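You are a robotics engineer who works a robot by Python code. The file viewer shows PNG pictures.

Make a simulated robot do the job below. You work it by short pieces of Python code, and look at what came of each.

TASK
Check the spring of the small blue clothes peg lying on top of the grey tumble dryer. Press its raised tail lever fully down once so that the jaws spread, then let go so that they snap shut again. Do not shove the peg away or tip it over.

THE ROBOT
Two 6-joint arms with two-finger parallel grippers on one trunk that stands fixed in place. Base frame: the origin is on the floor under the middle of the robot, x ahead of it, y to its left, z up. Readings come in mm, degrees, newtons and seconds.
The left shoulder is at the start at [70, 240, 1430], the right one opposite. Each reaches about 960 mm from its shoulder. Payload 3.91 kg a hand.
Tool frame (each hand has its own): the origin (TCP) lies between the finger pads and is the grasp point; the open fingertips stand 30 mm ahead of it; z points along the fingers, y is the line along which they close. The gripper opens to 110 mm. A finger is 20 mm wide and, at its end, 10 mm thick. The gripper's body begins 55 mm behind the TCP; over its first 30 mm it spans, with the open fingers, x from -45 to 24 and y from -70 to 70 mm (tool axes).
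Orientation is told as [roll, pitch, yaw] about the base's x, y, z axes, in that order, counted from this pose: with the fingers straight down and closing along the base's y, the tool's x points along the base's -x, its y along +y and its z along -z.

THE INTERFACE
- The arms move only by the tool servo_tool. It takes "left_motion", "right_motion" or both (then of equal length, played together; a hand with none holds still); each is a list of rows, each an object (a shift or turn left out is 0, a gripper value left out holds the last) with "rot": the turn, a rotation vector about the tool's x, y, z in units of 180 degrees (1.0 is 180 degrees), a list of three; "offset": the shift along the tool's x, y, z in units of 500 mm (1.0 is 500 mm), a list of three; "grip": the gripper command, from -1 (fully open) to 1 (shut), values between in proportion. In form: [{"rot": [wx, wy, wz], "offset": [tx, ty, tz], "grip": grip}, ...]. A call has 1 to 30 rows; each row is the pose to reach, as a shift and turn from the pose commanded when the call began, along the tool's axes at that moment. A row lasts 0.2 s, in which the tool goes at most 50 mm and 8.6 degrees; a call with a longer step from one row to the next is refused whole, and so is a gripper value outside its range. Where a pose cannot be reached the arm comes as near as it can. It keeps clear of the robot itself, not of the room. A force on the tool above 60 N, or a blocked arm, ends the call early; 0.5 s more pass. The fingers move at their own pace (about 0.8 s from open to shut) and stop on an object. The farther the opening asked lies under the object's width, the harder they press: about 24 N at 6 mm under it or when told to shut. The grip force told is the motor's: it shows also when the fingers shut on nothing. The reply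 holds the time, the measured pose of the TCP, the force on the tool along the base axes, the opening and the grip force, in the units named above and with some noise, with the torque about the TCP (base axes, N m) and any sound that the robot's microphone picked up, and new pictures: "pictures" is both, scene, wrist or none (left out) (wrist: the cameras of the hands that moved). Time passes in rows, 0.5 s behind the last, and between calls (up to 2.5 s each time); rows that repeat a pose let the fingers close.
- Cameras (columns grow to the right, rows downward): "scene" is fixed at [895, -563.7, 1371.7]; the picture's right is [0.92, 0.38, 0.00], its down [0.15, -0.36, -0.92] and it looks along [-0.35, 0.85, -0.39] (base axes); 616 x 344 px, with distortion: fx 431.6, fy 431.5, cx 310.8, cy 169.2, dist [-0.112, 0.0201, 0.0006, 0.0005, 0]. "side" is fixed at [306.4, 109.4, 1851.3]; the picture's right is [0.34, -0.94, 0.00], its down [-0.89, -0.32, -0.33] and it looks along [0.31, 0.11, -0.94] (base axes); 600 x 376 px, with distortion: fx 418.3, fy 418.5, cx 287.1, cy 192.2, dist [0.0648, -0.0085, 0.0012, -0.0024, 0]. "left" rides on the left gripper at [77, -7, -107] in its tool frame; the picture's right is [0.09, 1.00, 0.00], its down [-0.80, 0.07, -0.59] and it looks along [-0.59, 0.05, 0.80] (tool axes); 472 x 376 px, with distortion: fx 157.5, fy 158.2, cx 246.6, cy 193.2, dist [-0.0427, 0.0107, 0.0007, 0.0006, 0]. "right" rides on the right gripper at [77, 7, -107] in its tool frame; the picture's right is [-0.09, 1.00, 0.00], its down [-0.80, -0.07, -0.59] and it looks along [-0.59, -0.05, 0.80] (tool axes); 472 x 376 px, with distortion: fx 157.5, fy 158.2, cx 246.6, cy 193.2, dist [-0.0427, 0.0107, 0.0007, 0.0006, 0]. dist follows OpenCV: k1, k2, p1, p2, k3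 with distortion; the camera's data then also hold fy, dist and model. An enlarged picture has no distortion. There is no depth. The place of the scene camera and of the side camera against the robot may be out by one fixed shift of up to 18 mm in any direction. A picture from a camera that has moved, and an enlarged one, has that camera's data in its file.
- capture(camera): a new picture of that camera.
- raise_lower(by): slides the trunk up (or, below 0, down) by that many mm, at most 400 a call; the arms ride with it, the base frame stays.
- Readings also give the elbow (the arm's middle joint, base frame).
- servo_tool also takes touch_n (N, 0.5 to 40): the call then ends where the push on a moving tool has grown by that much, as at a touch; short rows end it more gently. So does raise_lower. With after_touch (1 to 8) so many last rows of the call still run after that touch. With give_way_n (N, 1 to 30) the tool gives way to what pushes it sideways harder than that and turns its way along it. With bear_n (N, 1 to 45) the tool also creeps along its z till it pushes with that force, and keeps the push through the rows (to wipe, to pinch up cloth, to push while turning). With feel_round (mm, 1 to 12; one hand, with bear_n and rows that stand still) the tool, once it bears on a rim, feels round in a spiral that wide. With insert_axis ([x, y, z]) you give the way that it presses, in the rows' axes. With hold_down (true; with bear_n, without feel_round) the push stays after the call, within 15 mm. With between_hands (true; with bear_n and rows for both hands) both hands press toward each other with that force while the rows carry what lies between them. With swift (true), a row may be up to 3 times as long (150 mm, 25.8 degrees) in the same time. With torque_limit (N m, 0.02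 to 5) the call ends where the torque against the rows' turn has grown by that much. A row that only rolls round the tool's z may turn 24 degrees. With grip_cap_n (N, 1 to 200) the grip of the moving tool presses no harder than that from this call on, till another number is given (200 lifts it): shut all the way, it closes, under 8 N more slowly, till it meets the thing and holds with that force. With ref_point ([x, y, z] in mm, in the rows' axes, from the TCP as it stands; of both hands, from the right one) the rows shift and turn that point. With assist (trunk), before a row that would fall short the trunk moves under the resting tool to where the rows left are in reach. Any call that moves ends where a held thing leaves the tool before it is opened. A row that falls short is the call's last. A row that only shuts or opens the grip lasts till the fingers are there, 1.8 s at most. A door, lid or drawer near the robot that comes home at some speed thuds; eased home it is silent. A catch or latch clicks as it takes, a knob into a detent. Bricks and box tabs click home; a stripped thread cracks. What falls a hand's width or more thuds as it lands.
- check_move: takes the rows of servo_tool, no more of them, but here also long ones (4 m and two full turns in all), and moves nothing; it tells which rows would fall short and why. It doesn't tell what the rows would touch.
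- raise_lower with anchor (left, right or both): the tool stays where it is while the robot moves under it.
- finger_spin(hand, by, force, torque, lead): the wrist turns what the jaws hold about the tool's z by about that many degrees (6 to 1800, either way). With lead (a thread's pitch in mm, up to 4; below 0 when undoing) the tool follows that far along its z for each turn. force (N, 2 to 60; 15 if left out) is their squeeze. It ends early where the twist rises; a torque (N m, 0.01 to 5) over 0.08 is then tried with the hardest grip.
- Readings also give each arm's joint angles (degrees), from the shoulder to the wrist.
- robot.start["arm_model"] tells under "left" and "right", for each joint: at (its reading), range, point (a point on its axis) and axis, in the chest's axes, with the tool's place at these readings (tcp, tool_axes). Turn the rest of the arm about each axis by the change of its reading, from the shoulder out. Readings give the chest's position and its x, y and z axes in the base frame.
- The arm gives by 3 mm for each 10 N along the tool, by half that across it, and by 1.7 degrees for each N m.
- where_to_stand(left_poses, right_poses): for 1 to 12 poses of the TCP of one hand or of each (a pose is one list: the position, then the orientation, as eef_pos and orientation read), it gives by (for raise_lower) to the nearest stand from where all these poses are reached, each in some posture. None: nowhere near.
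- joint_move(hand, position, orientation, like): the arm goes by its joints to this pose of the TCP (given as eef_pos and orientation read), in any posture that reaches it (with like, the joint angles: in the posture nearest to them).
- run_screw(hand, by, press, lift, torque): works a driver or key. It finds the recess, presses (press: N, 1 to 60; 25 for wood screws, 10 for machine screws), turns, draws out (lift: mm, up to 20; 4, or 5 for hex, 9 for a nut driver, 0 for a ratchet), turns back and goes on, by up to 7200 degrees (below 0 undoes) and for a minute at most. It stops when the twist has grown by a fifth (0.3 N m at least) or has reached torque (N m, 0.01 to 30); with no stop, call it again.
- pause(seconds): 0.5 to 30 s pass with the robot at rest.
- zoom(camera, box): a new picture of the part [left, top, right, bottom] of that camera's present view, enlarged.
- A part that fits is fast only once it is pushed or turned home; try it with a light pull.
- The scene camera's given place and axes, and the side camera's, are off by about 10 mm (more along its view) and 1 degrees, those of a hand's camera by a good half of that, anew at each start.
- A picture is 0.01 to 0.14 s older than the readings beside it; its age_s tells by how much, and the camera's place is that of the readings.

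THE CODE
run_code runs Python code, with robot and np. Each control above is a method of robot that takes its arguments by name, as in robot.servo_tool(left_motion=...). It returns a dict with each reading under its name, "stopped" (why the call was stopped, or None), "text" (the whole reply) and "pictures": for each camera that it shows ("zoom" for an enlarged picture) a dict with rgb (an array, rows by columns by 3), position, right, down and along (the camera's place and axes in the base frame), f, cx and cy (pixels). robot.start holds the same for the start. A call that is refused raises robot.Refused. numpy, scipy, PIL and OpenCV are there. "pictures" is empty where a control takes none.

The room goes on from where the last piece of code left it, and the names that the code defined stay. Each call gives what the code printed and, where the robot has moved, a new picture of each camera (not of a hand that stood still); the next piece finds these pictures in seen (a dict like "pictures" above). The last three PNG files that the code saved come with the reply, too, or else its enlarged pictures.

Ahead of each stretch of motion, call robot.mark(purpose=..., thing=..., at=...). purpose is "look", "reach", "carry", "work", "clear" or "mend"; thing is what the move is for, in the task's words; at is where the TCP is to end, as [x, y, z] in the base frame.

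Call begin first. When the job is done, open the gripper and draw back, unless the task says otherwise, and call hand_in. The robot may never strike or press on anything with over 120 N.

Request:
begin()

```text
The code runs in /workdir/runs/start0.
clock: 0.0
left_eef_pos: [419.8, 581.5, 1086.8]
left_orientation: [-0.2, 0.1, 0.0]
left_wrist_force: [-0.1, -0.4, 0.1]
left_wrist_torque: [-0.01, -0.01, 0.0]
left_opening: 110.3
left_finger_force: 0.1
left_joint angles: [-16.4, 82.2, 0.0, 103.9, 78.4, -75.8, 14.2]
left_elbow: [71.5, 647.3, 1371.2]
right_eef_pos: [723.7, -239.8, 1102.0]
right_orientation: [-0.1, 0.1, 0.0]
right_wrist_force: [0.2, 0.5, -0.4]
right_wrist_torque: [-0.04, -0.01, 0.01]
right_opening: 109.8
right_finger_force: 0.1
right_joint angles: [47.1, 0.1, 0.0, 67.0, 0.1, -114.0, 0.0]
right_elbow: [382.4, -243.8, 1165.8]
trunk travel left (down, up): [-925.0, 15.0]
chest position: [3.5, 3.0, 1430.4]
chest axes: [[1.0, 0.0, -0.0029], [0.0, 1.0, -0.0016], [0.0029, 0.0016, 1.0]]
at 0 s; pictures: scene, right, left, side
```

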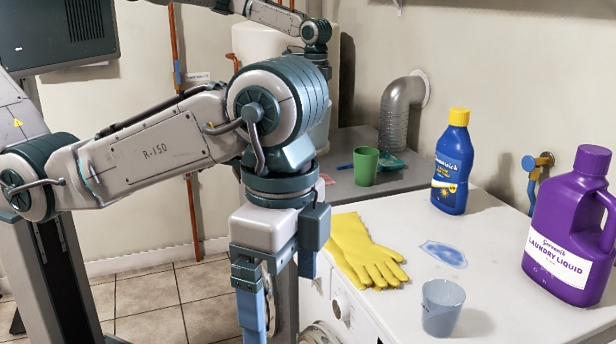

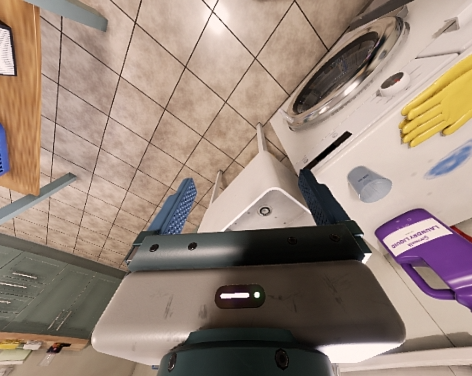

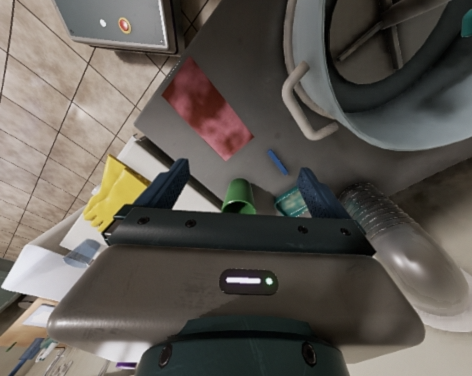

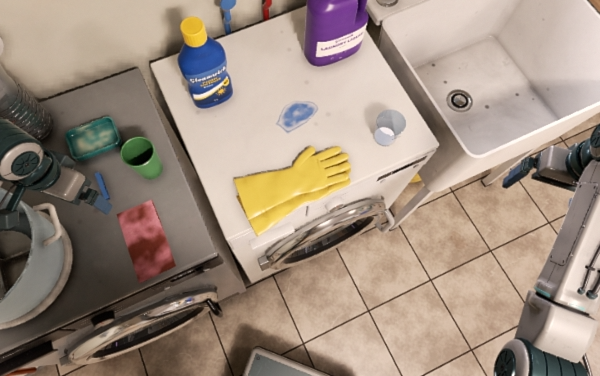

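```python
from PIL import Image
import json
print(robot.start.keys())
for k,v in robot.start['pictures'].items():
    print(k,{a:b for a,b in v.items() if a!='rgb'})
Z={}
for cam,box in [('side',[72,160,132,210]),('scene',[320,150,370,184]),('left',[250,135,305,185])]:
    r=robot.zoom(camera=cam,box=box)
    p=r['pictures']['zoom']; Z[cam]=p
    print(cam,p['rgb'].shape,{a:b for a,b in p.items() if a!='rgb'})
    Image.fromarray(p['rgb']).save(f'z_{cam}.png')
```

```text
dict_keys(['stopped', 'text', 'clock', 'left_eef_pos', 'left_orientation', 'left_wrist_force', 'left_wrist_torque', 'left_opening', 'left_finger_force', 'left_joint angles', 'left_elbow', 'right_eef_pos', 'right_orientation', 'right_wrist_force', 'right_wrist_torque', 'right_opening', 'right_finger_force', 'right_joint angles', 'right_elbow', 'trunk travel left (down, up)', 'chest position', 'chest axes', 'pictures', 'arm_model'])
scene {'position': array([ 895. , -563.7, 1371.7]), 'right': array([0.9249, 0.3802, 0.    ]), 'down': array([ 0.1472, -0.3581, -0.922 ]), 'along': array([-0.3506,  0.8527, -0.3872]), 'f': 431.6, 'cx': 310.8, 'cy': 169.2, 'fy': 431.5, 'dist': array([-0.112 ,  0.0201,  0.0006,  0.0005,  0.    ]), 'model': 'radial', 'age_s': 0.099}
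right {'position': array([ 647.8, -231.2, 1210.8]), 'right': array([ 0.0888,  0.996 , -0.0012]), 'down': array([ 0.801 , -0.0707,  0.5944]), 'along': array([ 0.592 , -0.0537, -0.8042]), 'f': 157.5, 'cx': 246.6, 'cy': 193.2, 'fy': 158.2, 'dist': array([-0.0427,  0.0107,  0.0007,  0.0006,  0.    ]), 'model': 'radial', 'age_s': 0.115}
left {'position': array([ 341.7,  575.2, 1194.7]), 'right': array([-0.0873,  0.9961, -0.0027]), 'down': array([0.802 , 0.0719, 0.5929]), 'along': array([ 0.5908,  0.0496, -0.8053]), 'f': 157.5, 'cx': 246.6, 'cy': 193.2, 'fy': 158.2, 'dist': array([-0.0427,  0.0107,  0.0007,  0.0006,  0.    ]), 'model': 'radial', 'age_s': 0.092}
side {'position': array([ 306.4,  109.4, 1851.3]), 'right': array([ 0.336 , -0.9419,  0.    ]), 'down': array([-0.8888, -0.3171, -0.3311]), 'along': array([ 0.3118,  0.1112, -0.9436]), 'f': 418.3, 'cx': 287.1, 'cy': 192.2, 'fy': 418.5, 'dist': array([ 0.0648, -0.0085,  0.0012, -0.0024,  0.    ]), 'model': 'radial', 'age_s': 0.105}
side (377, 600, 3) {'position': array([ 306.4,  109.4, 1851.3]), 'right': array([ 0.336 , -0.9419,  0.    ]), 'down': array([-0.8888, -0.3171, -0.3311]), 'along': array([ 0.3118,  0.1112, -0.9436]), 'f': 3183.5, 'cx': 1686.2, 'cy': 243.1, 'age_s': 0.105}
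scene (346, 616, 3) {'position': array([ 895. , -563.7, 1371.7]), 'right': array([0.9249, 0.3802, 0.    ]), 'down': array([ 0.1472, -0.3581, -0.922 ]), 'along': array([-0.3506,  0.8527, -0.3872]), 'f': 4389.3, 'cx': -40.8, 'cy': 195.7, 'age_s': 0.099}
left (376, 472, 3) {'position': array([ 341.7,  575.2, 1194.7]), 'right': array([-0.0873,  0.9961, -0.0027]), 'down': array([0.802 , 0.0719, 0.5929]), 'along': array([ 0.5908,  0.0496, -0.8053]), 'f': 1173.8, 'cx': 3.2, 'cy': 436.7, 'age_s': 0.092}
at 0 s; pictures: z_side.png, z_scene.png, z_left.png
```

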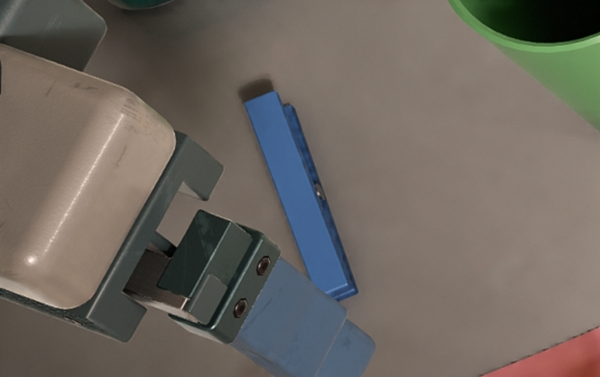

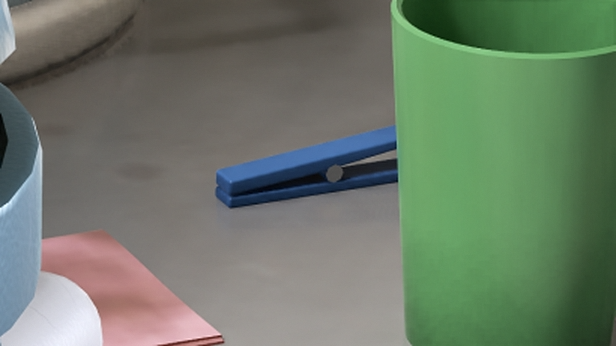

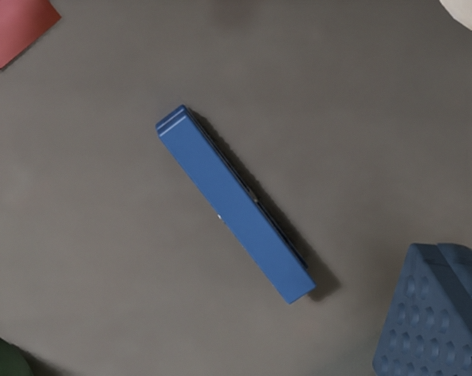

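```python
import cv2
def ray(p,u,v):
    if 'dist' in p:
        K=np.array([[p['f'],0,p['cx']],[0,p['fy'],p['cy']],[0,0,1]])
        x,y=cv2.undistortPoints(np.array([[[u,v]]],float),K,np.array(p['dist']))[0,0]
    else:
        x,y=(u-p['cx'])/p['f'],(v-p['cy'])/p['f']
    d=x*p['right']+y*p['down']+p['along']
    return np.array(p['position']),d/np.linalg.norm(d)
def tri(obs):
    A=np.zeros((3,3));b=np.zeros(3);R=[]
    for p,u,v in obs:
        o,d=ray(p,u,v);M=np.eye(3)-np.outer(d,d);A+=M;b+=M@o;R.append((o,M))
    X=np.linalg.solve(A,b)
    return X.round(1),[round(float(np.linalg.norm(M@(X-o))),1) for o,M in R]
def atz(p,u,v,z):
    o,d=ray(p,u,v);return (o+d*(z-o[2])/d[2]).round(1)
def proj(p,X):
    d=np.array(X)-p['position'];c=np.array([d@p['right'],d@p['down'],d@p['along']])
    if 'dist' in p:
        K=np.array([[p['f'],0,p['cx']],[0,p['fy'],p['cy']],[0,0,1]])
        return cv2.projectPoints(c[None],np.zeros(3),np.zeros(3),K,np.array(p['dist']))[0][0,0]
    return np.array([p['cx']+p['f']*c[0]/c[2],p['cy']+p['f']*c[1]/c[2]])
print('tail -y corner',tri([(Z['side'],276,91),(Z['left'],290,304)]))
print('tail +y corner',tri([(Z['side'],245,102),(Z['left'],315,286)]))
print('jaw -y corner',tri([(Z['side'],348,288),(Z['left'],160,136)]),tri([(Z['side'],348,288),(Z['left'],160,136),(Z['scene'],230,181)]),tri([(Z['left'],160,136),(Z['scene'],230,181)]))
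print('pin',tri([(Z['side'],320,191),(Z['left'],219,217)]),tri([(Z['side'],320,191),(Z['left'],219,217),(Z['scene'],335,174)]))
for i,(cam,box) in enumerate([('side',[0,90,200,290]),('left',[190,90,380,240]),('scene',[300,110,440,200])]):
    r=robot.zoom(camera=cam,box=box)
    p=r['pictures']['zoom']; Z[cam+'w']=p
    Image.fromarray(p['rgb']).save(f'w_{cam}.png')
```

```text
tail -y corner (array([522.9, 683.7, 867.6]), [2.1, 2.1])
tail +y corner (array([515.1, 689.9, 869.5]), [2.6, 2.6])
jaw -y corner (array([470.5, 631.8, 865.4]), [0.3, 0.3]) (array([481.6, 642.1, 841.1]), [7.4, 6.3, 8.9]) (array([485.8, 639.1, 841.4]), [6.4, 6.4])
pin (array([496.6, 655.6, 864. ]), [1.9, 1.9]) (array([509.1, 667.5, 838.1]), [7.2, 6.9, 8.0])
at 0 s; pictures: w_side.png, w_left.png, w_scene.png
```

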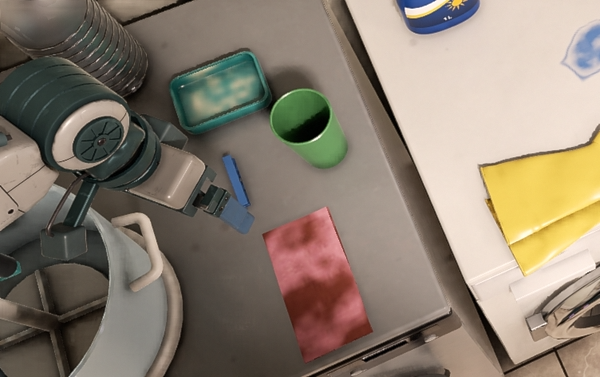

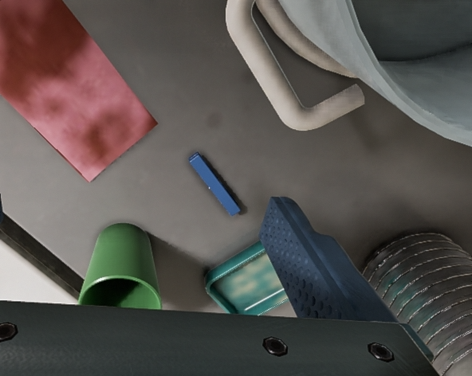

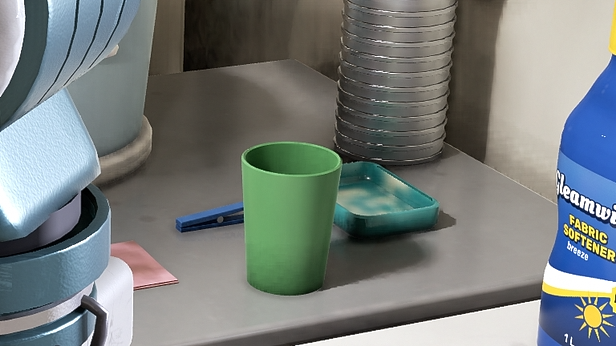

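```python
S,L,C=Z['sidew'],Z['leftw'],Z['scenew']
print('cloth c1',tri([(S,263,234),(L,158,124)]), tri([(S,263,234),(L,158,124),(C,132,241)]))
print('cloth c2',tri([(S,327,207),(L,89,182)]), tri([(S,327,207),(L,89,182),(C,179,281)]))
print('handle corner',tri([(S,140,217),(L,303,120)]))
print('handle corner2',tri([(S,158,272),(L,237,25)]))
print('cup rim far',tri([(S,301,116),(C,291,160)]))
print('dish corner',tri([(S,187,130),(L,207,275)]))
print(robot.start['arm_model']['left'])
for i,(cam,box) in enumerate([('scene',[200,0,400,190]),('left',[260,0,472,200]),('side',[0,130,130,340])]):
    r=robot.zoom(camera=cam,box=box)
    p=r['pictures']['zoom']; Z[cam+'p']=p
    Image.fromarray(p['rgb']).save(f'p_{cam}.png')
```

```text
cloth c1 (array([442. , 599.6, 855. ]), [0.3, 0.3]) (array([450.8, 607.1, 833.8]), [6.8, 6.3, 9.0])
cloth c2 (array([504.6, 538.9, 850.9]), [0.4, 0.4]) (array([514.1, 542.9, 835.8]), [7.2, 5.8, 9.2])
handle corner (array([ 390.4,  658.6, 1010.6]), [2.5, 2.5])
handle corner2 (array([349.3, 619.3, 996.4]), [4.8, 4.8])
cup rim far (array([591.8, 591.7, 929.5]), [3.9, 3.9])
dish corner (array([ 491.7,  640. , 1020.5]), [15.6, 15.6])
{'at': [-16.44, 82.21, 0.0, 103.89, 78.43, -75.84, 14.19], 'range': [[-66.0, 170.0], [-23.0, 147.0], [0.0, 0.0], [2.0, 144.0], [-164.0, 164.0], [-115.0, 115.0], [-172.0, 172.0]], 'point': [[65.9, 163.5, 1.1], [65.9, 237.7, 1.3], [61.2, 359.6, -14.5], [69.5, 644.0, -57.0], [181.8, 635.9, -88.6], [412.1, 577.8, -147.7], [412.3, 577.9, -202.7]], 'axis': [[0.0, -1.0, -0.0016], [0.9599, 0.0005, -0.2803], [0.0, 0.0, 0.0], [-0.2777, -0.134, -0.9513], [-0.941, 0.2375, 0.2412], [-0.2454, -0.9694, -0.0027], [-0.004, -0.0017, 1.0]], 'slides': [False, False, False, False, False, False, False], 'tcp': [412.9, 578.1, -337.7], 'tool_axes':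 [[-1.0, 0.0002, -0.004], [0.0002, 1.0, 0.0017], [0.004, 0.0017, -1.0]]}
at 0 s; pictures: p_scene.png, p_left.png, p_side.png
```

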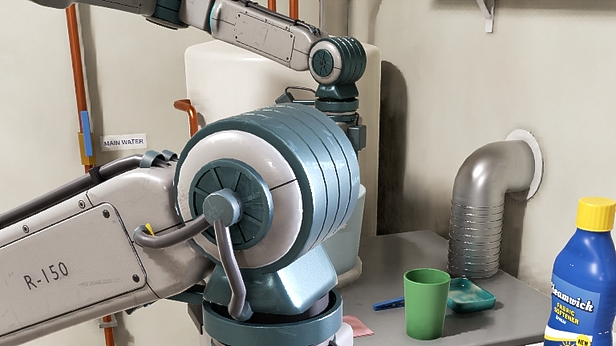

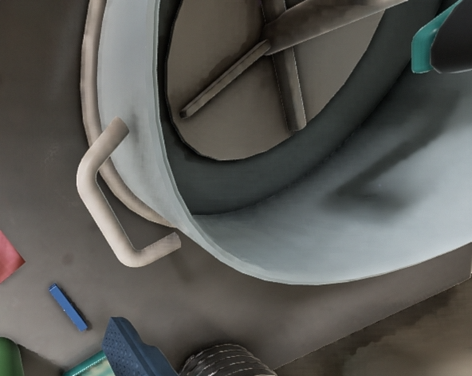

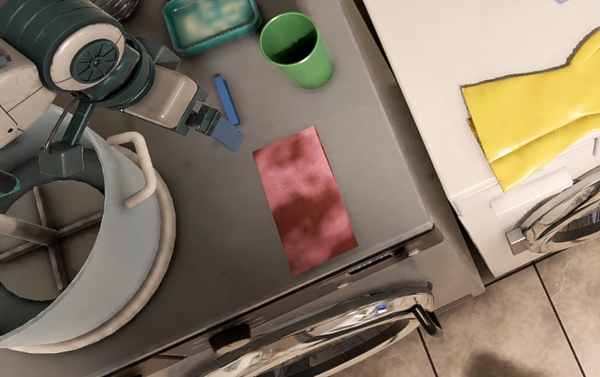

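```python
from scipy.optimize import least_squares
from scipy.spatial.transform import Rotation as Rot
obs=[(Z['leftp'],u,v) for u,v in [(158,20),(158,100),(172,180),(200,235),(250,270),(310,283),(420,266)]]+[(Z['sidep'],u,v) for u,v in [(88,130),(108,170),(110,215),(85,270),(20,325)]]
def res(q):
    out=[]
    for p,u,v in obs:
        o,d=ray(p,u,v);X=o+d*(q[2]-o[2])/d[2];out.append(np.hypot(X[0]-q[0],X[1]-q[1])-q[3])
    return out
s=least_squares(res,[250,780,1050,150]);print('pot',s.x.round(0),np.round(s.fun,0))
print('dish',[atz(S,u,v,875) for u,v in [(187,130),(270,100),(250,48),(170,80)]])
print('cup',[atz(S,u,v,945) for u,v in [(270,116),(301,143),(331,116),(301,90)]])
print('hose',[atz(S,u,v,850) for u,v in [(148,70),(135,93)]])
R0=np.diag([-1.,1,-1])
def Rof(rpy): return Rot.from_euler('xyz',rpy,degrees=True).as_matrix()@R0
def rows_to(p0,Ra,pts,Rs,grips):
    return [{'offset':list(Ra.T@(np.array(p)-p0)/500),'rot':list(Rot.from_matrix(Ra.T@R).as_rotvec()/np.pi),'grip':float(g)} for p,R,g in zip(pts,Rs,grips)]
p0=np.array(robot.start['left_eef_pos']);Ra=Rof(robot.start['left_orientation'])
for yaw in [45,-45,0]:
    r=robot.check_move(left_motion=rows_to(p0,Ra,[[522,690,950],[522,690,880]],[Rof([0,0,yaw])]*2,[1,1]))
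    print(yaw,r['text'])
for z in [855,860,865]:
    a=(atz(Z['left'],160,136,z)+atz(Z['left'],186,115,z))/2;b=(atz(Z['left'],290,304,z+10)+atz(Z['left'],315,286,z+10))/2
    print(z,a,b,np.linalg.norm(b-a),np.degrees(np.arctan2(*(b-a)[1::-1])))
```

```text
pot [ 258.  752. 1028.  131.] [-0. -0.  0.  1. -0. -0.  0.  0. -1.  1. -0.  0.]
dish [array([534.9, 752.4, 875. ]), array([612.2, 668. , 875. ]), array([674.7, 730.9, 875. ]), array([593.3, 811.1, 875. ])]
cup [array([570.4, 617.8, 945. ]), array([550.4, 564.9, 945. ]), array([596.1, 545.9, 945. ]), array([616.1, 597.4, 945. ])]
hose [array([604.2, 866.2, 850. ]), array([566.3, 865.1, 850. ])]
45 every row is in reach
-45 every row is in reach
0 every row is in reach
855 [470.7 636.8 855. ] [518.95 686.   865.  ] 69.63262525569465 45.55853531403697
860 [468.75 635.9  860.  ] [516.25 684.3  870.  ] 68.54786648758652 45.53769226028076
865 [466.9 635.  865. ] [513.55 682.6  875.  ] 67.39423194903256 45.57749758400735
at 0 s; pictures: scene, side
```

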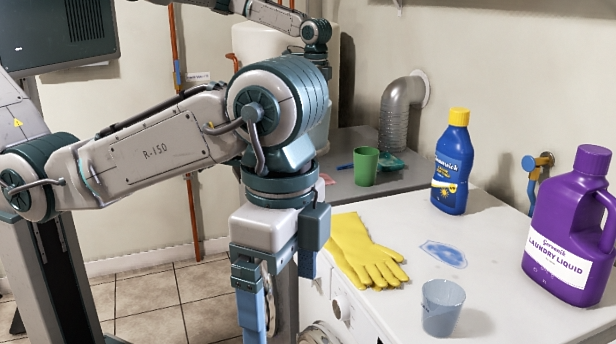

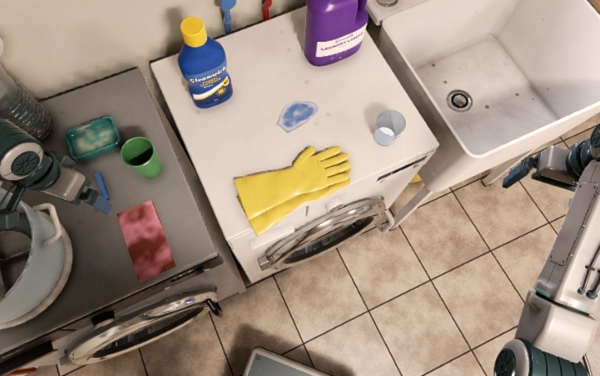

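```python
from scipy.spatial.transform import Slerp
def path(p0,Ra,p1,Rb,n,g):
    s=np.arange(1,n+1)/n; s=s*s*(3-2*s)
    sl=Slerp([0,1],Rot.from_matrix([Ra,Rb]))
    return rows_to(p0,Ra,[p0+(np.array(p1)-p0)*t for t in s],[sl(t).as_matrix() for t in s],[g]*n)
Rb=Rof([0,0,45.5]); p1=np.array([520.,688,948])
robot.mark(purpose='reach',thing='raised tail lever of the blue clothes peg',at=list(p1))
r1=robot.servo_tool(left_motion=path(p0,Ra,p1,Rb,10,1),pictures='none')
print(r1['text'])
c=robot.capture(camera='left');pl=c['pictures']['left']
u,v=proj(pl,[500,667,862]);print(u,v)
r=robot.zoom(camera='left',box=[int(u-50),int(v-40),int(u+50),int(v+45)]);H1=r['pictures']['zoom']
Image.fromarray(H1['rgb']).resize((944,752),Image.LANCZOS).save('h1.png');print({a:b for a,b in H1.items() if a!='rgb'},H1['rgb'].shape)
```

```text
clock: 3.4
left_eef_pos: [517.6, 688.5, 951.6]
left_orientation: [0.0, -0.2, 45.6]
left_wrist_force: [-0.2, 0.7, 0.2]
left_wrist_torque: [0.05, -0.05, -0.05]
left_opening: 0.0
left_finger_force: 18.0
left_joint angles: [20.1, 46.7, 0.0, 58.7, 43.1, -87.3, 23.4]
left_elbow: [184.9, 537.1, 1171.4]
right_eef_pos: [723.9, -239.6, 1101.9]
right_orientation: [-0.1, 0.1, 0.0]
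right_wrist_force: [0.3, 0.8, 0.9]
right_wrist_torque: [0.01, 0.02, -0.03]
right_opening: 109.8
right_finger_force: 0.2
right_joint angles: [47.1, 0.0, 0.0, 67.0, 0.0, -114.1, 0.0]
right_elbow: [385.3, -240.7, 1167.2]
left joints allow a turn about the tool's z of: [190.0, -150.0]
trunk travel left (down, up): [-925.0, 15.0]
chest position: [3.9, 2.9, 1430.4]
chest axes: [[1.0, 0.0, -0.0032], [0.0, 1.0, -0.0015], [0.0032, 0.0015, 1.0]]
246.12790951163558 128.0101762330574
{'position': array([ 468.3,  629.6, 1057.9]), 'right': array([-0.7733,  0.6341, -0.0011]), 'down': array([0.5085, 0.6211, 0.5963]), 'along': array([ 0.3788,  0.4606, -0.8028]), 'f': 680.5, 'cx': 238.9, 'cy': 463.0, 'age_s': 0.111} (376, 472, 3)
at 3 s; pictures: scene, left, side, h1.png
```

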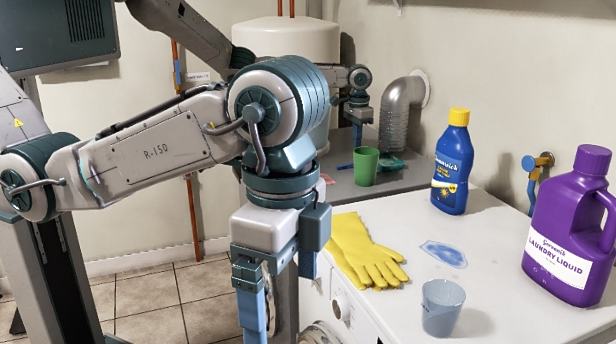

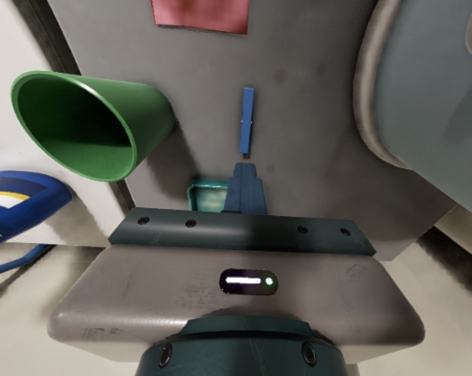

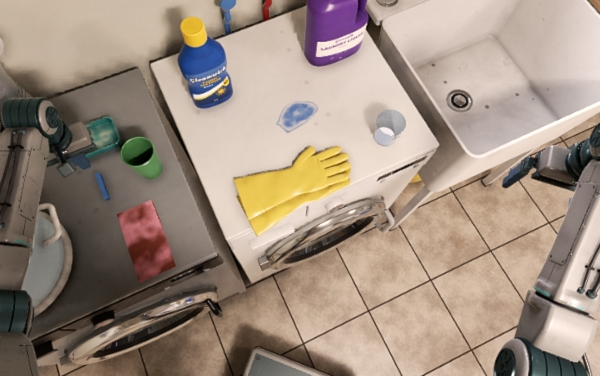

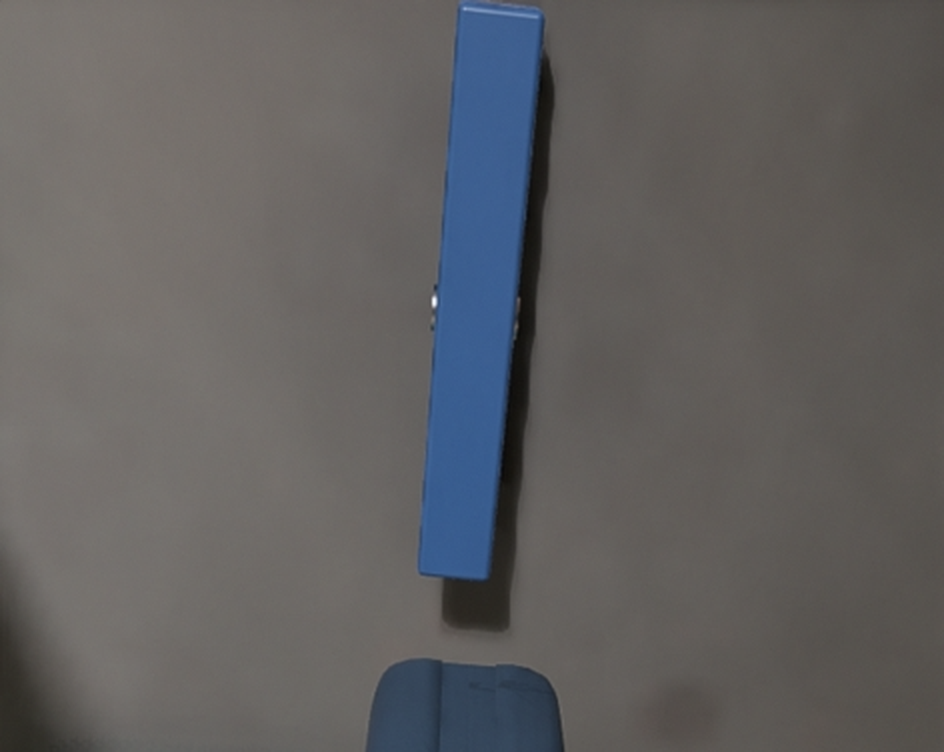

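```python
A=tri([(H1,418/2,575/2),(Z['left'],290,304)]);B=tri([(H1,490/2,579/2),(Z['left'],315,286)]);print(A,B)
print(tri([(H1,459/2,8/2),(Z['left'],160,136)]),tri([(H1,544/2,14/2),(Z['left'],187,115)]))
print('pin',tri([(H1,435/2,303/2),(Z['left'],219,217)]))
pt=np.array(r1['left_eef_pos']);Rt=Rof(r1['left_orientation'])
for q in [(10,0,30),(10,-10,30),(10,10,30),(7,0,30),(0,0,30)]:
    print(q,proj(H1,pt+Rt@np.array(q))*2)
print(r['text'])
for i,(cam,box) in enumerate([('scene',[325,115,395,180]),('left',[216,140,276,215]),('side',[55,140,135,205])]):
    r=robot.zoom(camera=cam,box=box)
    p=r['pictures']['zoom']; Z[cam+'1']=p
    Image.fromarray(p['rgb']).resize((p['rgb'].shape[1]*2,p['rgb'].shape[0]*2),Image.LANCZOS).save(f'a_{cam}.png')
    print(cam,[ (proj(p,pt+Rt@np.array(q))*2).round(0) for q in [(10,-10,30),(10,10,30),(-10,-10,30)]], p['position'])
```

```text
(array([528.2, 686.9, 854.6]), [0.7, 0.7]) (array([518.9, 692.7, 858.4]), [1.2, 1.2])
(array([476.5, 634.9, 848.8]), [0.4, 0.4]) (array([468.6, 642. , 850.3]), [0.7, 0.7])
pin (array([501.7, 659. , 848.6]), [1.1, 1.1])
(10, 0, 30) [480.03748847 674.92726137]
(10, -10, 30) [388.96740876 667.54210213]
(10, 10, 30) [570.48027472 682.2615514 ]
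(7, 0, 30) [477.63391501 699.52806204]
(0, 0, 30) [472.23913392 754.74415441]
4.32 times; it has an f, cx and cy of its own
scene [array([501., 297.]), array([470., 276.]), array([560., 288.])] [ 895.  -563.7 1371.7]
left [array([375., 235.]), array([585., 252.]), array([365., 414.])] [ 468.3  629.6 1057.9]
side [array([564., 317.]), array([470., 356.]), array([535., 236.])] [ 306.4  109.4 1851.3]
at 3 s; pictures: a_scene.png, a_left.png, a_side.png
```

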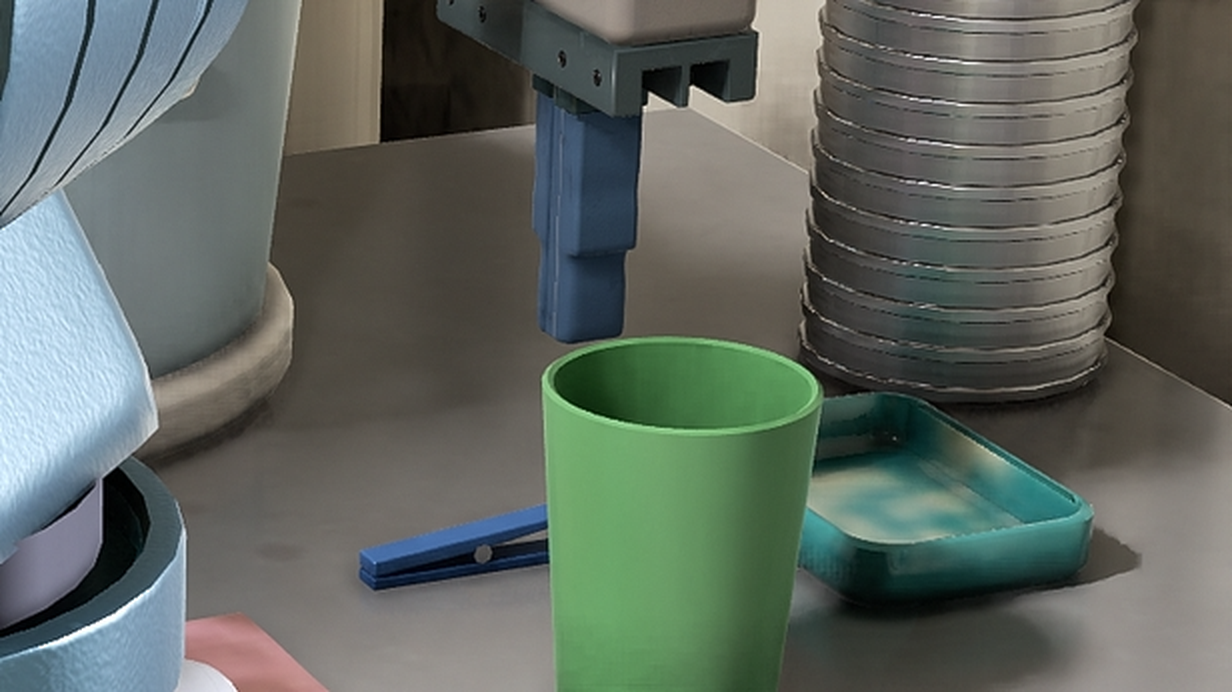

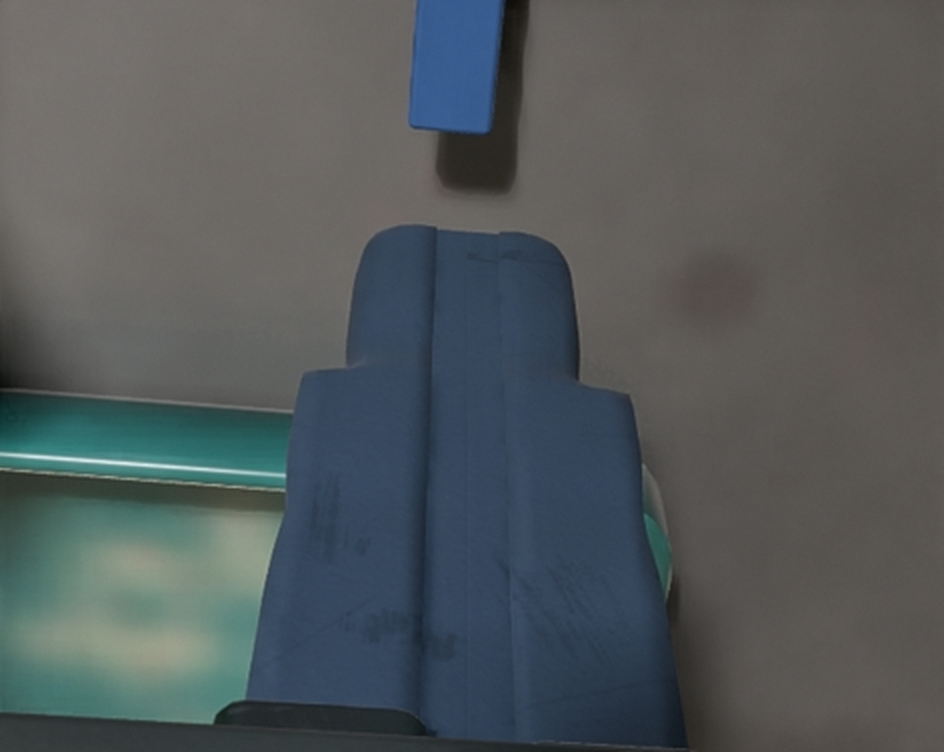

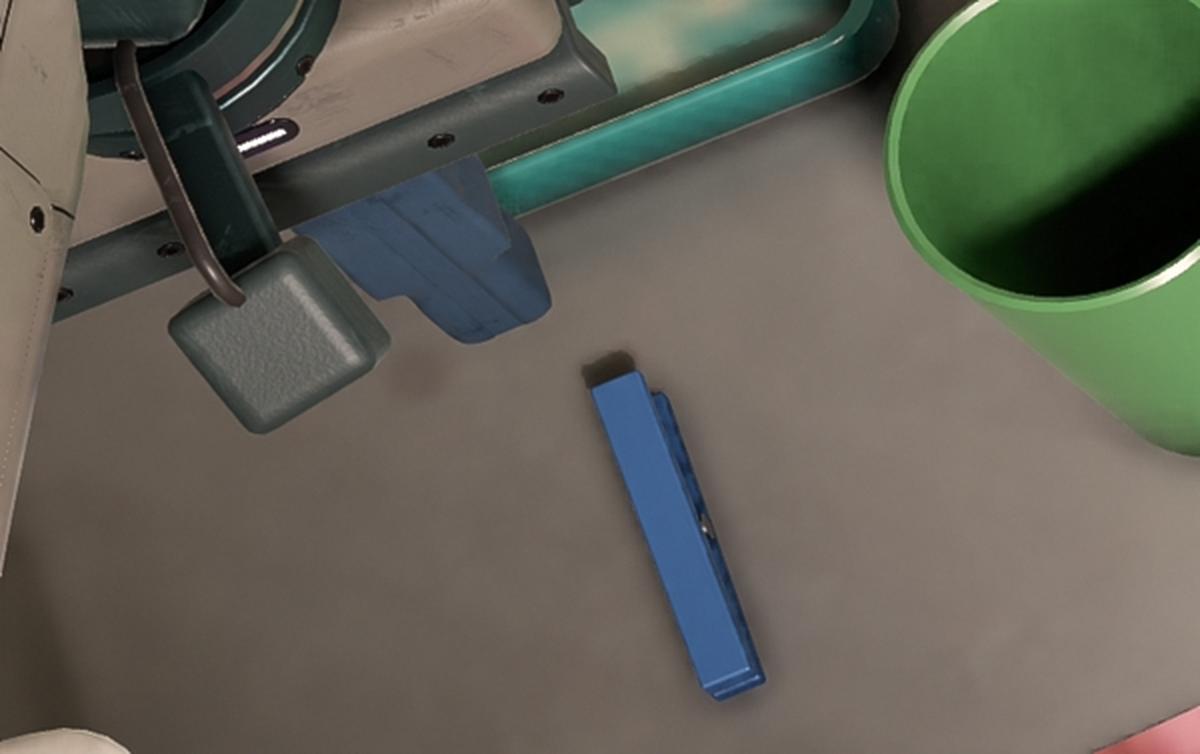

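```python
def corr(p,X,u,v,mode):
    q=dict(p)
    o,d=ray(p,u,v)
    if mode=='shift':
        q['position']=o+(np.eye(3)-np.outer(d,d))@(X-o)
    else:
        t=(X-o)/np.linalg.norm(X-o);Rm=Rot.from_rotvec(np.cross(d,t)).as_matrix()
        for k in('right','down','along'):q[k]=Rm@p[k]
    return q
T=lambda q:pt+Rt@np.array(q,float)
for mode in('shift','rot'):
    c=corr(Z['scene1'],T((10,-10,30)),559/2,343/2,mode);s=corr(Z['side1'],T((10,0,30)),511/2,332/2,mode);h=corr(H1,T((10,0,30)),469/2,661/2,mode)
    out={'jaw-':tri([(c,374/2,560/2),(s,750/2,666/2),(h,459/2,8/2)]),
    'jaw+':tri([(c,360/2,550/2),(s,702/2,685/2),(h,544/2,14/2)]),
    'pin':tri([(c,484/2,554/2),(s,707/2,527/2),(h,431/2,307/2)]),
    'jawbottom':tri([(c,375/2,590/2),(s,766/2,683/2)]),
    'tail-':tri([(s,640/2,370/2),(h,418/2,575/2)]),
    'tail+':tri([(s,591/2,389/2),(h,490/2,579/2)])}
    print(mode)
    for k,(X,e) in out.items():print(k,X,e,'tool',(Rt.T@(X-pt)).round(1))
    for z in(860,865,870):
        X=atz(h,454/2,577/2,z);print(z,X,(Rt.T@(X-pt)).round(1))
```

```text
shift
jaw- [474.5 636.2 858.7] [0.7, 1.8, 1.6] tool [67.8 -5.8 92.7]
jaw+ [467.2 643.7 858.2] [0.6, 1.5, 1.1] tool [67.6  4.7 93.2]
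pin [500.3 660.8 855.6] [0.8, 1.5, 0.8] tool [32.2 -7.  95.9]
jawbottom [473.7 635.9 849.1] [1.5, 1.5] tool [ 68.7  -5.4 102.3]
tail- [525.4 687.  863. ] [0.4, 0.4] tool [-4.1 -6.6 88.6]
tail+ [517.4 694.  864.3] [0.1, 0.1] tool [-3.5  4.  87.3]
860 [522.6 691.7 860. ] [-5.5 -1.3 91.6]
865 [521.3 690.2 865. ] [-3.5 -1.5 86.6]
870 [519.9 688.7 870. ] [-1.5 -1.5 81.6]
rot
jaw- [474.5 636.6 858.5] [0.8, 1.9, 1.8] tool [67.6 -5.5 92.9]
jaw+ [467.2 644.  858. ] [0.6, 1.6, 1.4] tool [67.4  4.9 93.4]
pin [500.3 661.2 855.6] [0.7, 1.6, 1.0] tool [31.9 -6.7 95.9]
jawbottom [473.7 635.9 849.1] [1.5, 1.5] tool [ 68.7  -5.4 102.3]
tail- [526.1 688.5 860.4] [0.5, 0.5] tool [-5.6 -6.1 91.2]
tail+ [518.1 695.8 861.2] [0.2, 0.2] tool [-5.2  4.8 90.4]
860 [522.7 692.5 860. ] [-6.1 -0.8 91.6]
865 [521.3 690.9 865. ] [-4.  -1.  86.6]
870 [519.9 689.4 870. ] [-2.  -1.  81.6]
at 3 s; pictures: none, as the robot has not moved
```

```python
def lin(d,n,smooth=True):
    s=np.arange(1,n+1)/n
    if smooth:s=s*s*(3-2*s)
    return [{'offset':list(np.array(d,float)*t/500)} for t in s]
d=(-4,-1.1,47)
robot.mark(purpose='reach',thing='raised tail lever of the blue clothes peg',at=list(T(d)))
r2=robot.servo_tool(left_motion=lin(d,5))
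print(r2['text'])
def look(tag,boxes=[('scene',[328,140,378,180]),('left',[206,95,286,185]),('side',[70,150,130,205])]):
    for cam,box in boxes:
        p=robot.zoom(camera=cam,box=box)['pictures']['zoom']; Z[cam+tag]=p
        Image.fromarray(p['rgb']).resize((p['rgb'].shape[1]*2,p['rgb'].shape[0]*2),Image.LANCZOS).save(f'{tag}_{cam}.png')
look('2')
```

```text
clock: 4.9
left_eef_pos: [520.5, 689.5, 903.8]
left_orientation: [-0.1, -0.1, 45.6]
left_wrist_force: [0.6, -0.5, 0.4]
left_wrist_torque: [0.02, -0.02, -0.01]
left_opening: 0.0
left_finger_force: 17.8
left_joint angles: [22.7, 43.1, 0.0, 50.1, 39.5, -81.8, 19.3]
left_elbow: [205.8, 519.9, 1162.4]
right_eef_pos: [724.0, -239.7, 1101.7]
right_orientation: [-0.1, 0.1, 0.0]
right_wrist_force: [0.7, -1.3, -0.3]
right_wrist_torque: [0.0, -0.02, -0.03]
right_opening: 109.8
right_finger_force: 0.1
right_joint angles: [47.1, 0.0, 0.0, 67.0, 0.0, -114.1, 0.0]
right_elbow: [385.3, -240.7, 1167.2]
left joints allow a turn about the tool's z of: [190.0, -150.0]
trunk travel left (down, up): [-925.0, 15.0]
chest position: [5.1, 3.1, 1429.4]
chest axes: [[1.0, 0.0, -0.0034], [0.0, 1.0, -0.0015], [0.0034, 0.0015, 1.0]]
at 5 s; pictures: scene, left, side, 2_scene.png, 2_left.png, 2_side.png
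```

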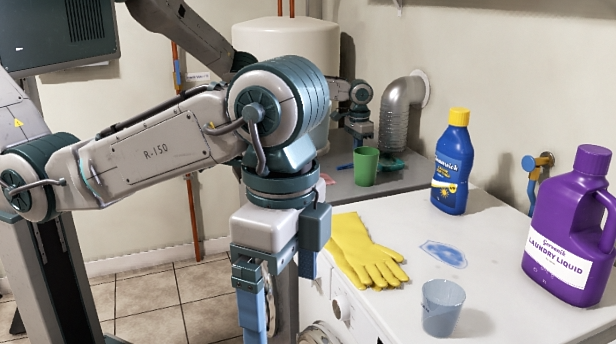

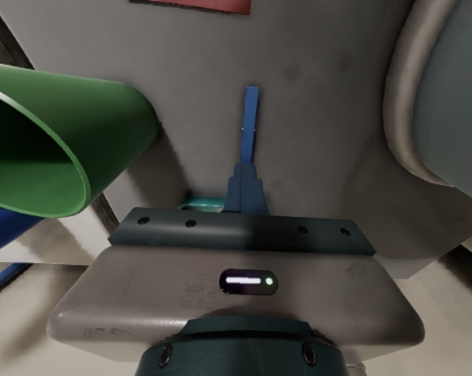

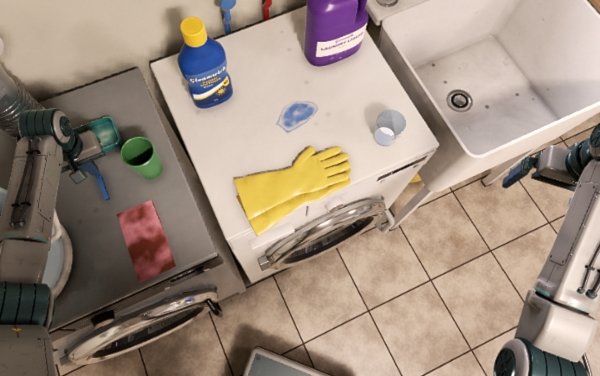

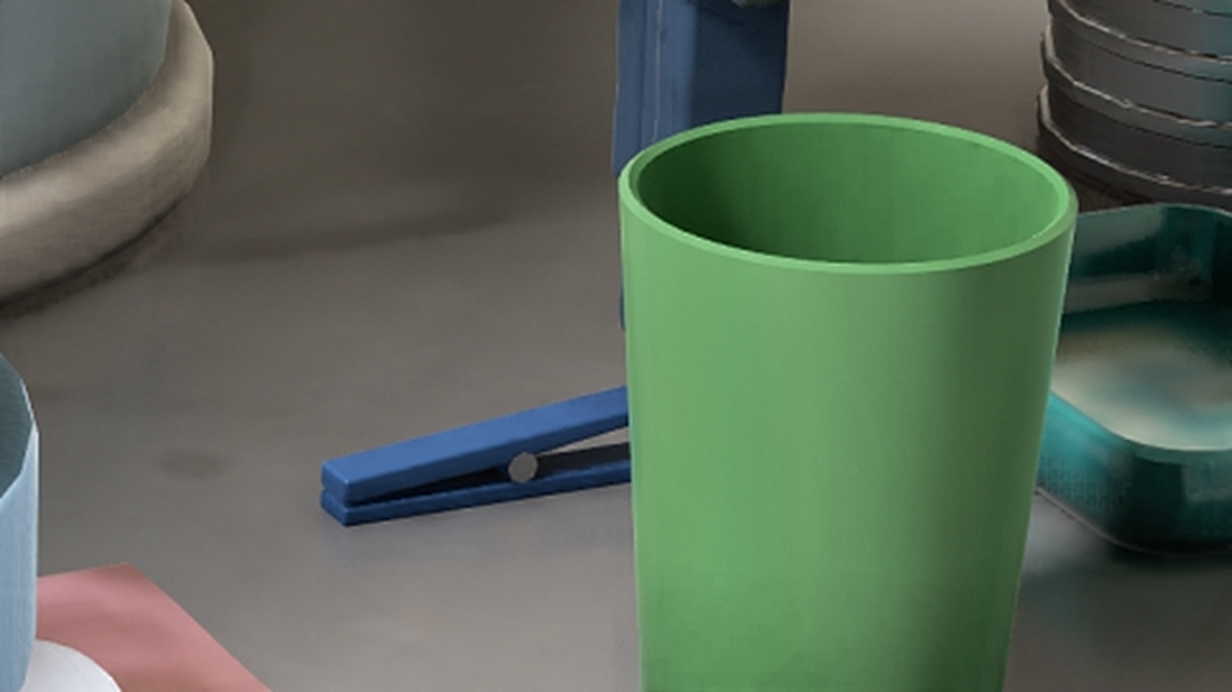

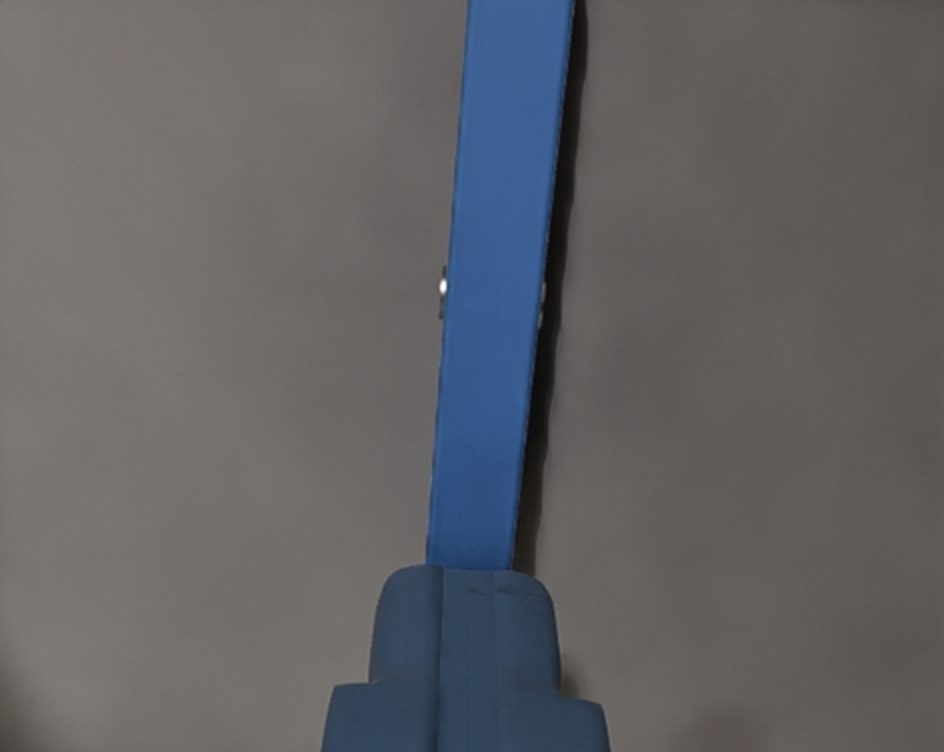

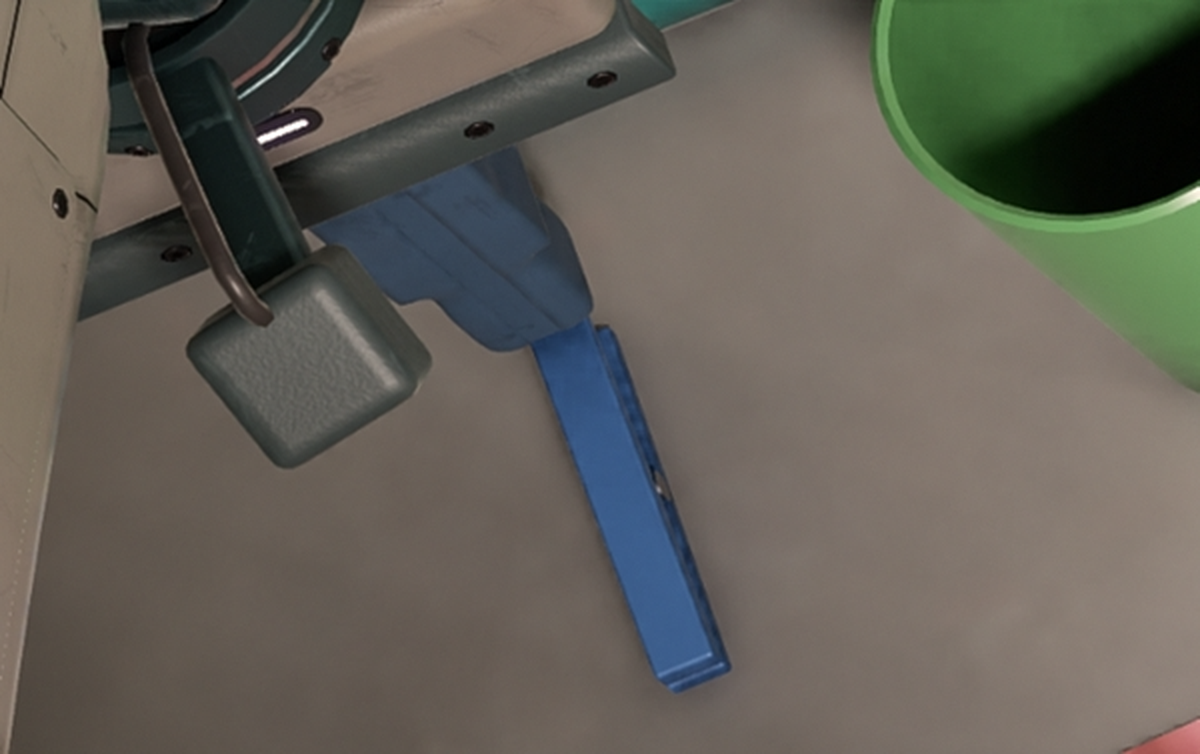

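```python
robot.mark(purpose='work',thing='raised tail lever of the blue clothes peg',at=[520.5,689.5,887])
zs=[2,4,6,7.5,9,10.5,12,13.5,15,16,17,18,19,20,21,22]
r3=robot.servo_tool(left_motion=[{'offset':[0,0,z/500]} for z in zs],touch_n=12)
print(r3['text'])
BX=[('scene',[328,145,368,178]),('left',[196,65,296,185]),('side',[75,160,130,205])]
look('3',BX)
```

```text
clock: 8.5
left_eef_pos: [520.1, 690.2, 887.5]
left_orientation: [0.0, -0.3, 45.6]
left_wrist_force: [-0.2, -0.3, 12.1]
left_wrist_torque: [-0.05, 0.06, -0.01]
left_opening: 0.0
left_finger_force: 18.2
left_joint angles: [24.2, 41.7, 0.0, 45.9, 38.1, -79.3, 17.4]
left_elbow: [213.4, 513.5, 1161.3]
right_eef_pos: [723.3, -240.4, 1102.7]
right_orientation: [-0.1, 0.1, 0.0]
right_wrist_force: [-0.1, -0.1, 0.1]
right_wrist_torque: [0.0, -0.03, -0.03]
right_opening: 109.8
right_finger_force: 0.1
right_joint angles: [47.2, 0.0, 0.0, 66.9, -0.1, -114.0, 0.0]
right_elbow: [385.3, -240.7, 1167.2]
left joints allow a turn about the tool's z of: [190.0, -150.0]
trunk travel left (down, up): [-925.0, 15.0]
chest position: [3.9, -0.5, 1430.0]
chest axes: [[1.0, 0.0, -0.002], [0.0, 1.0, 0.0001], [0.002, -0.0001, 1.0]]
heard: thud
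at 8 s; pictures: scene, left, side, 3_scene.png, 3_left.png, 3_side.png
```

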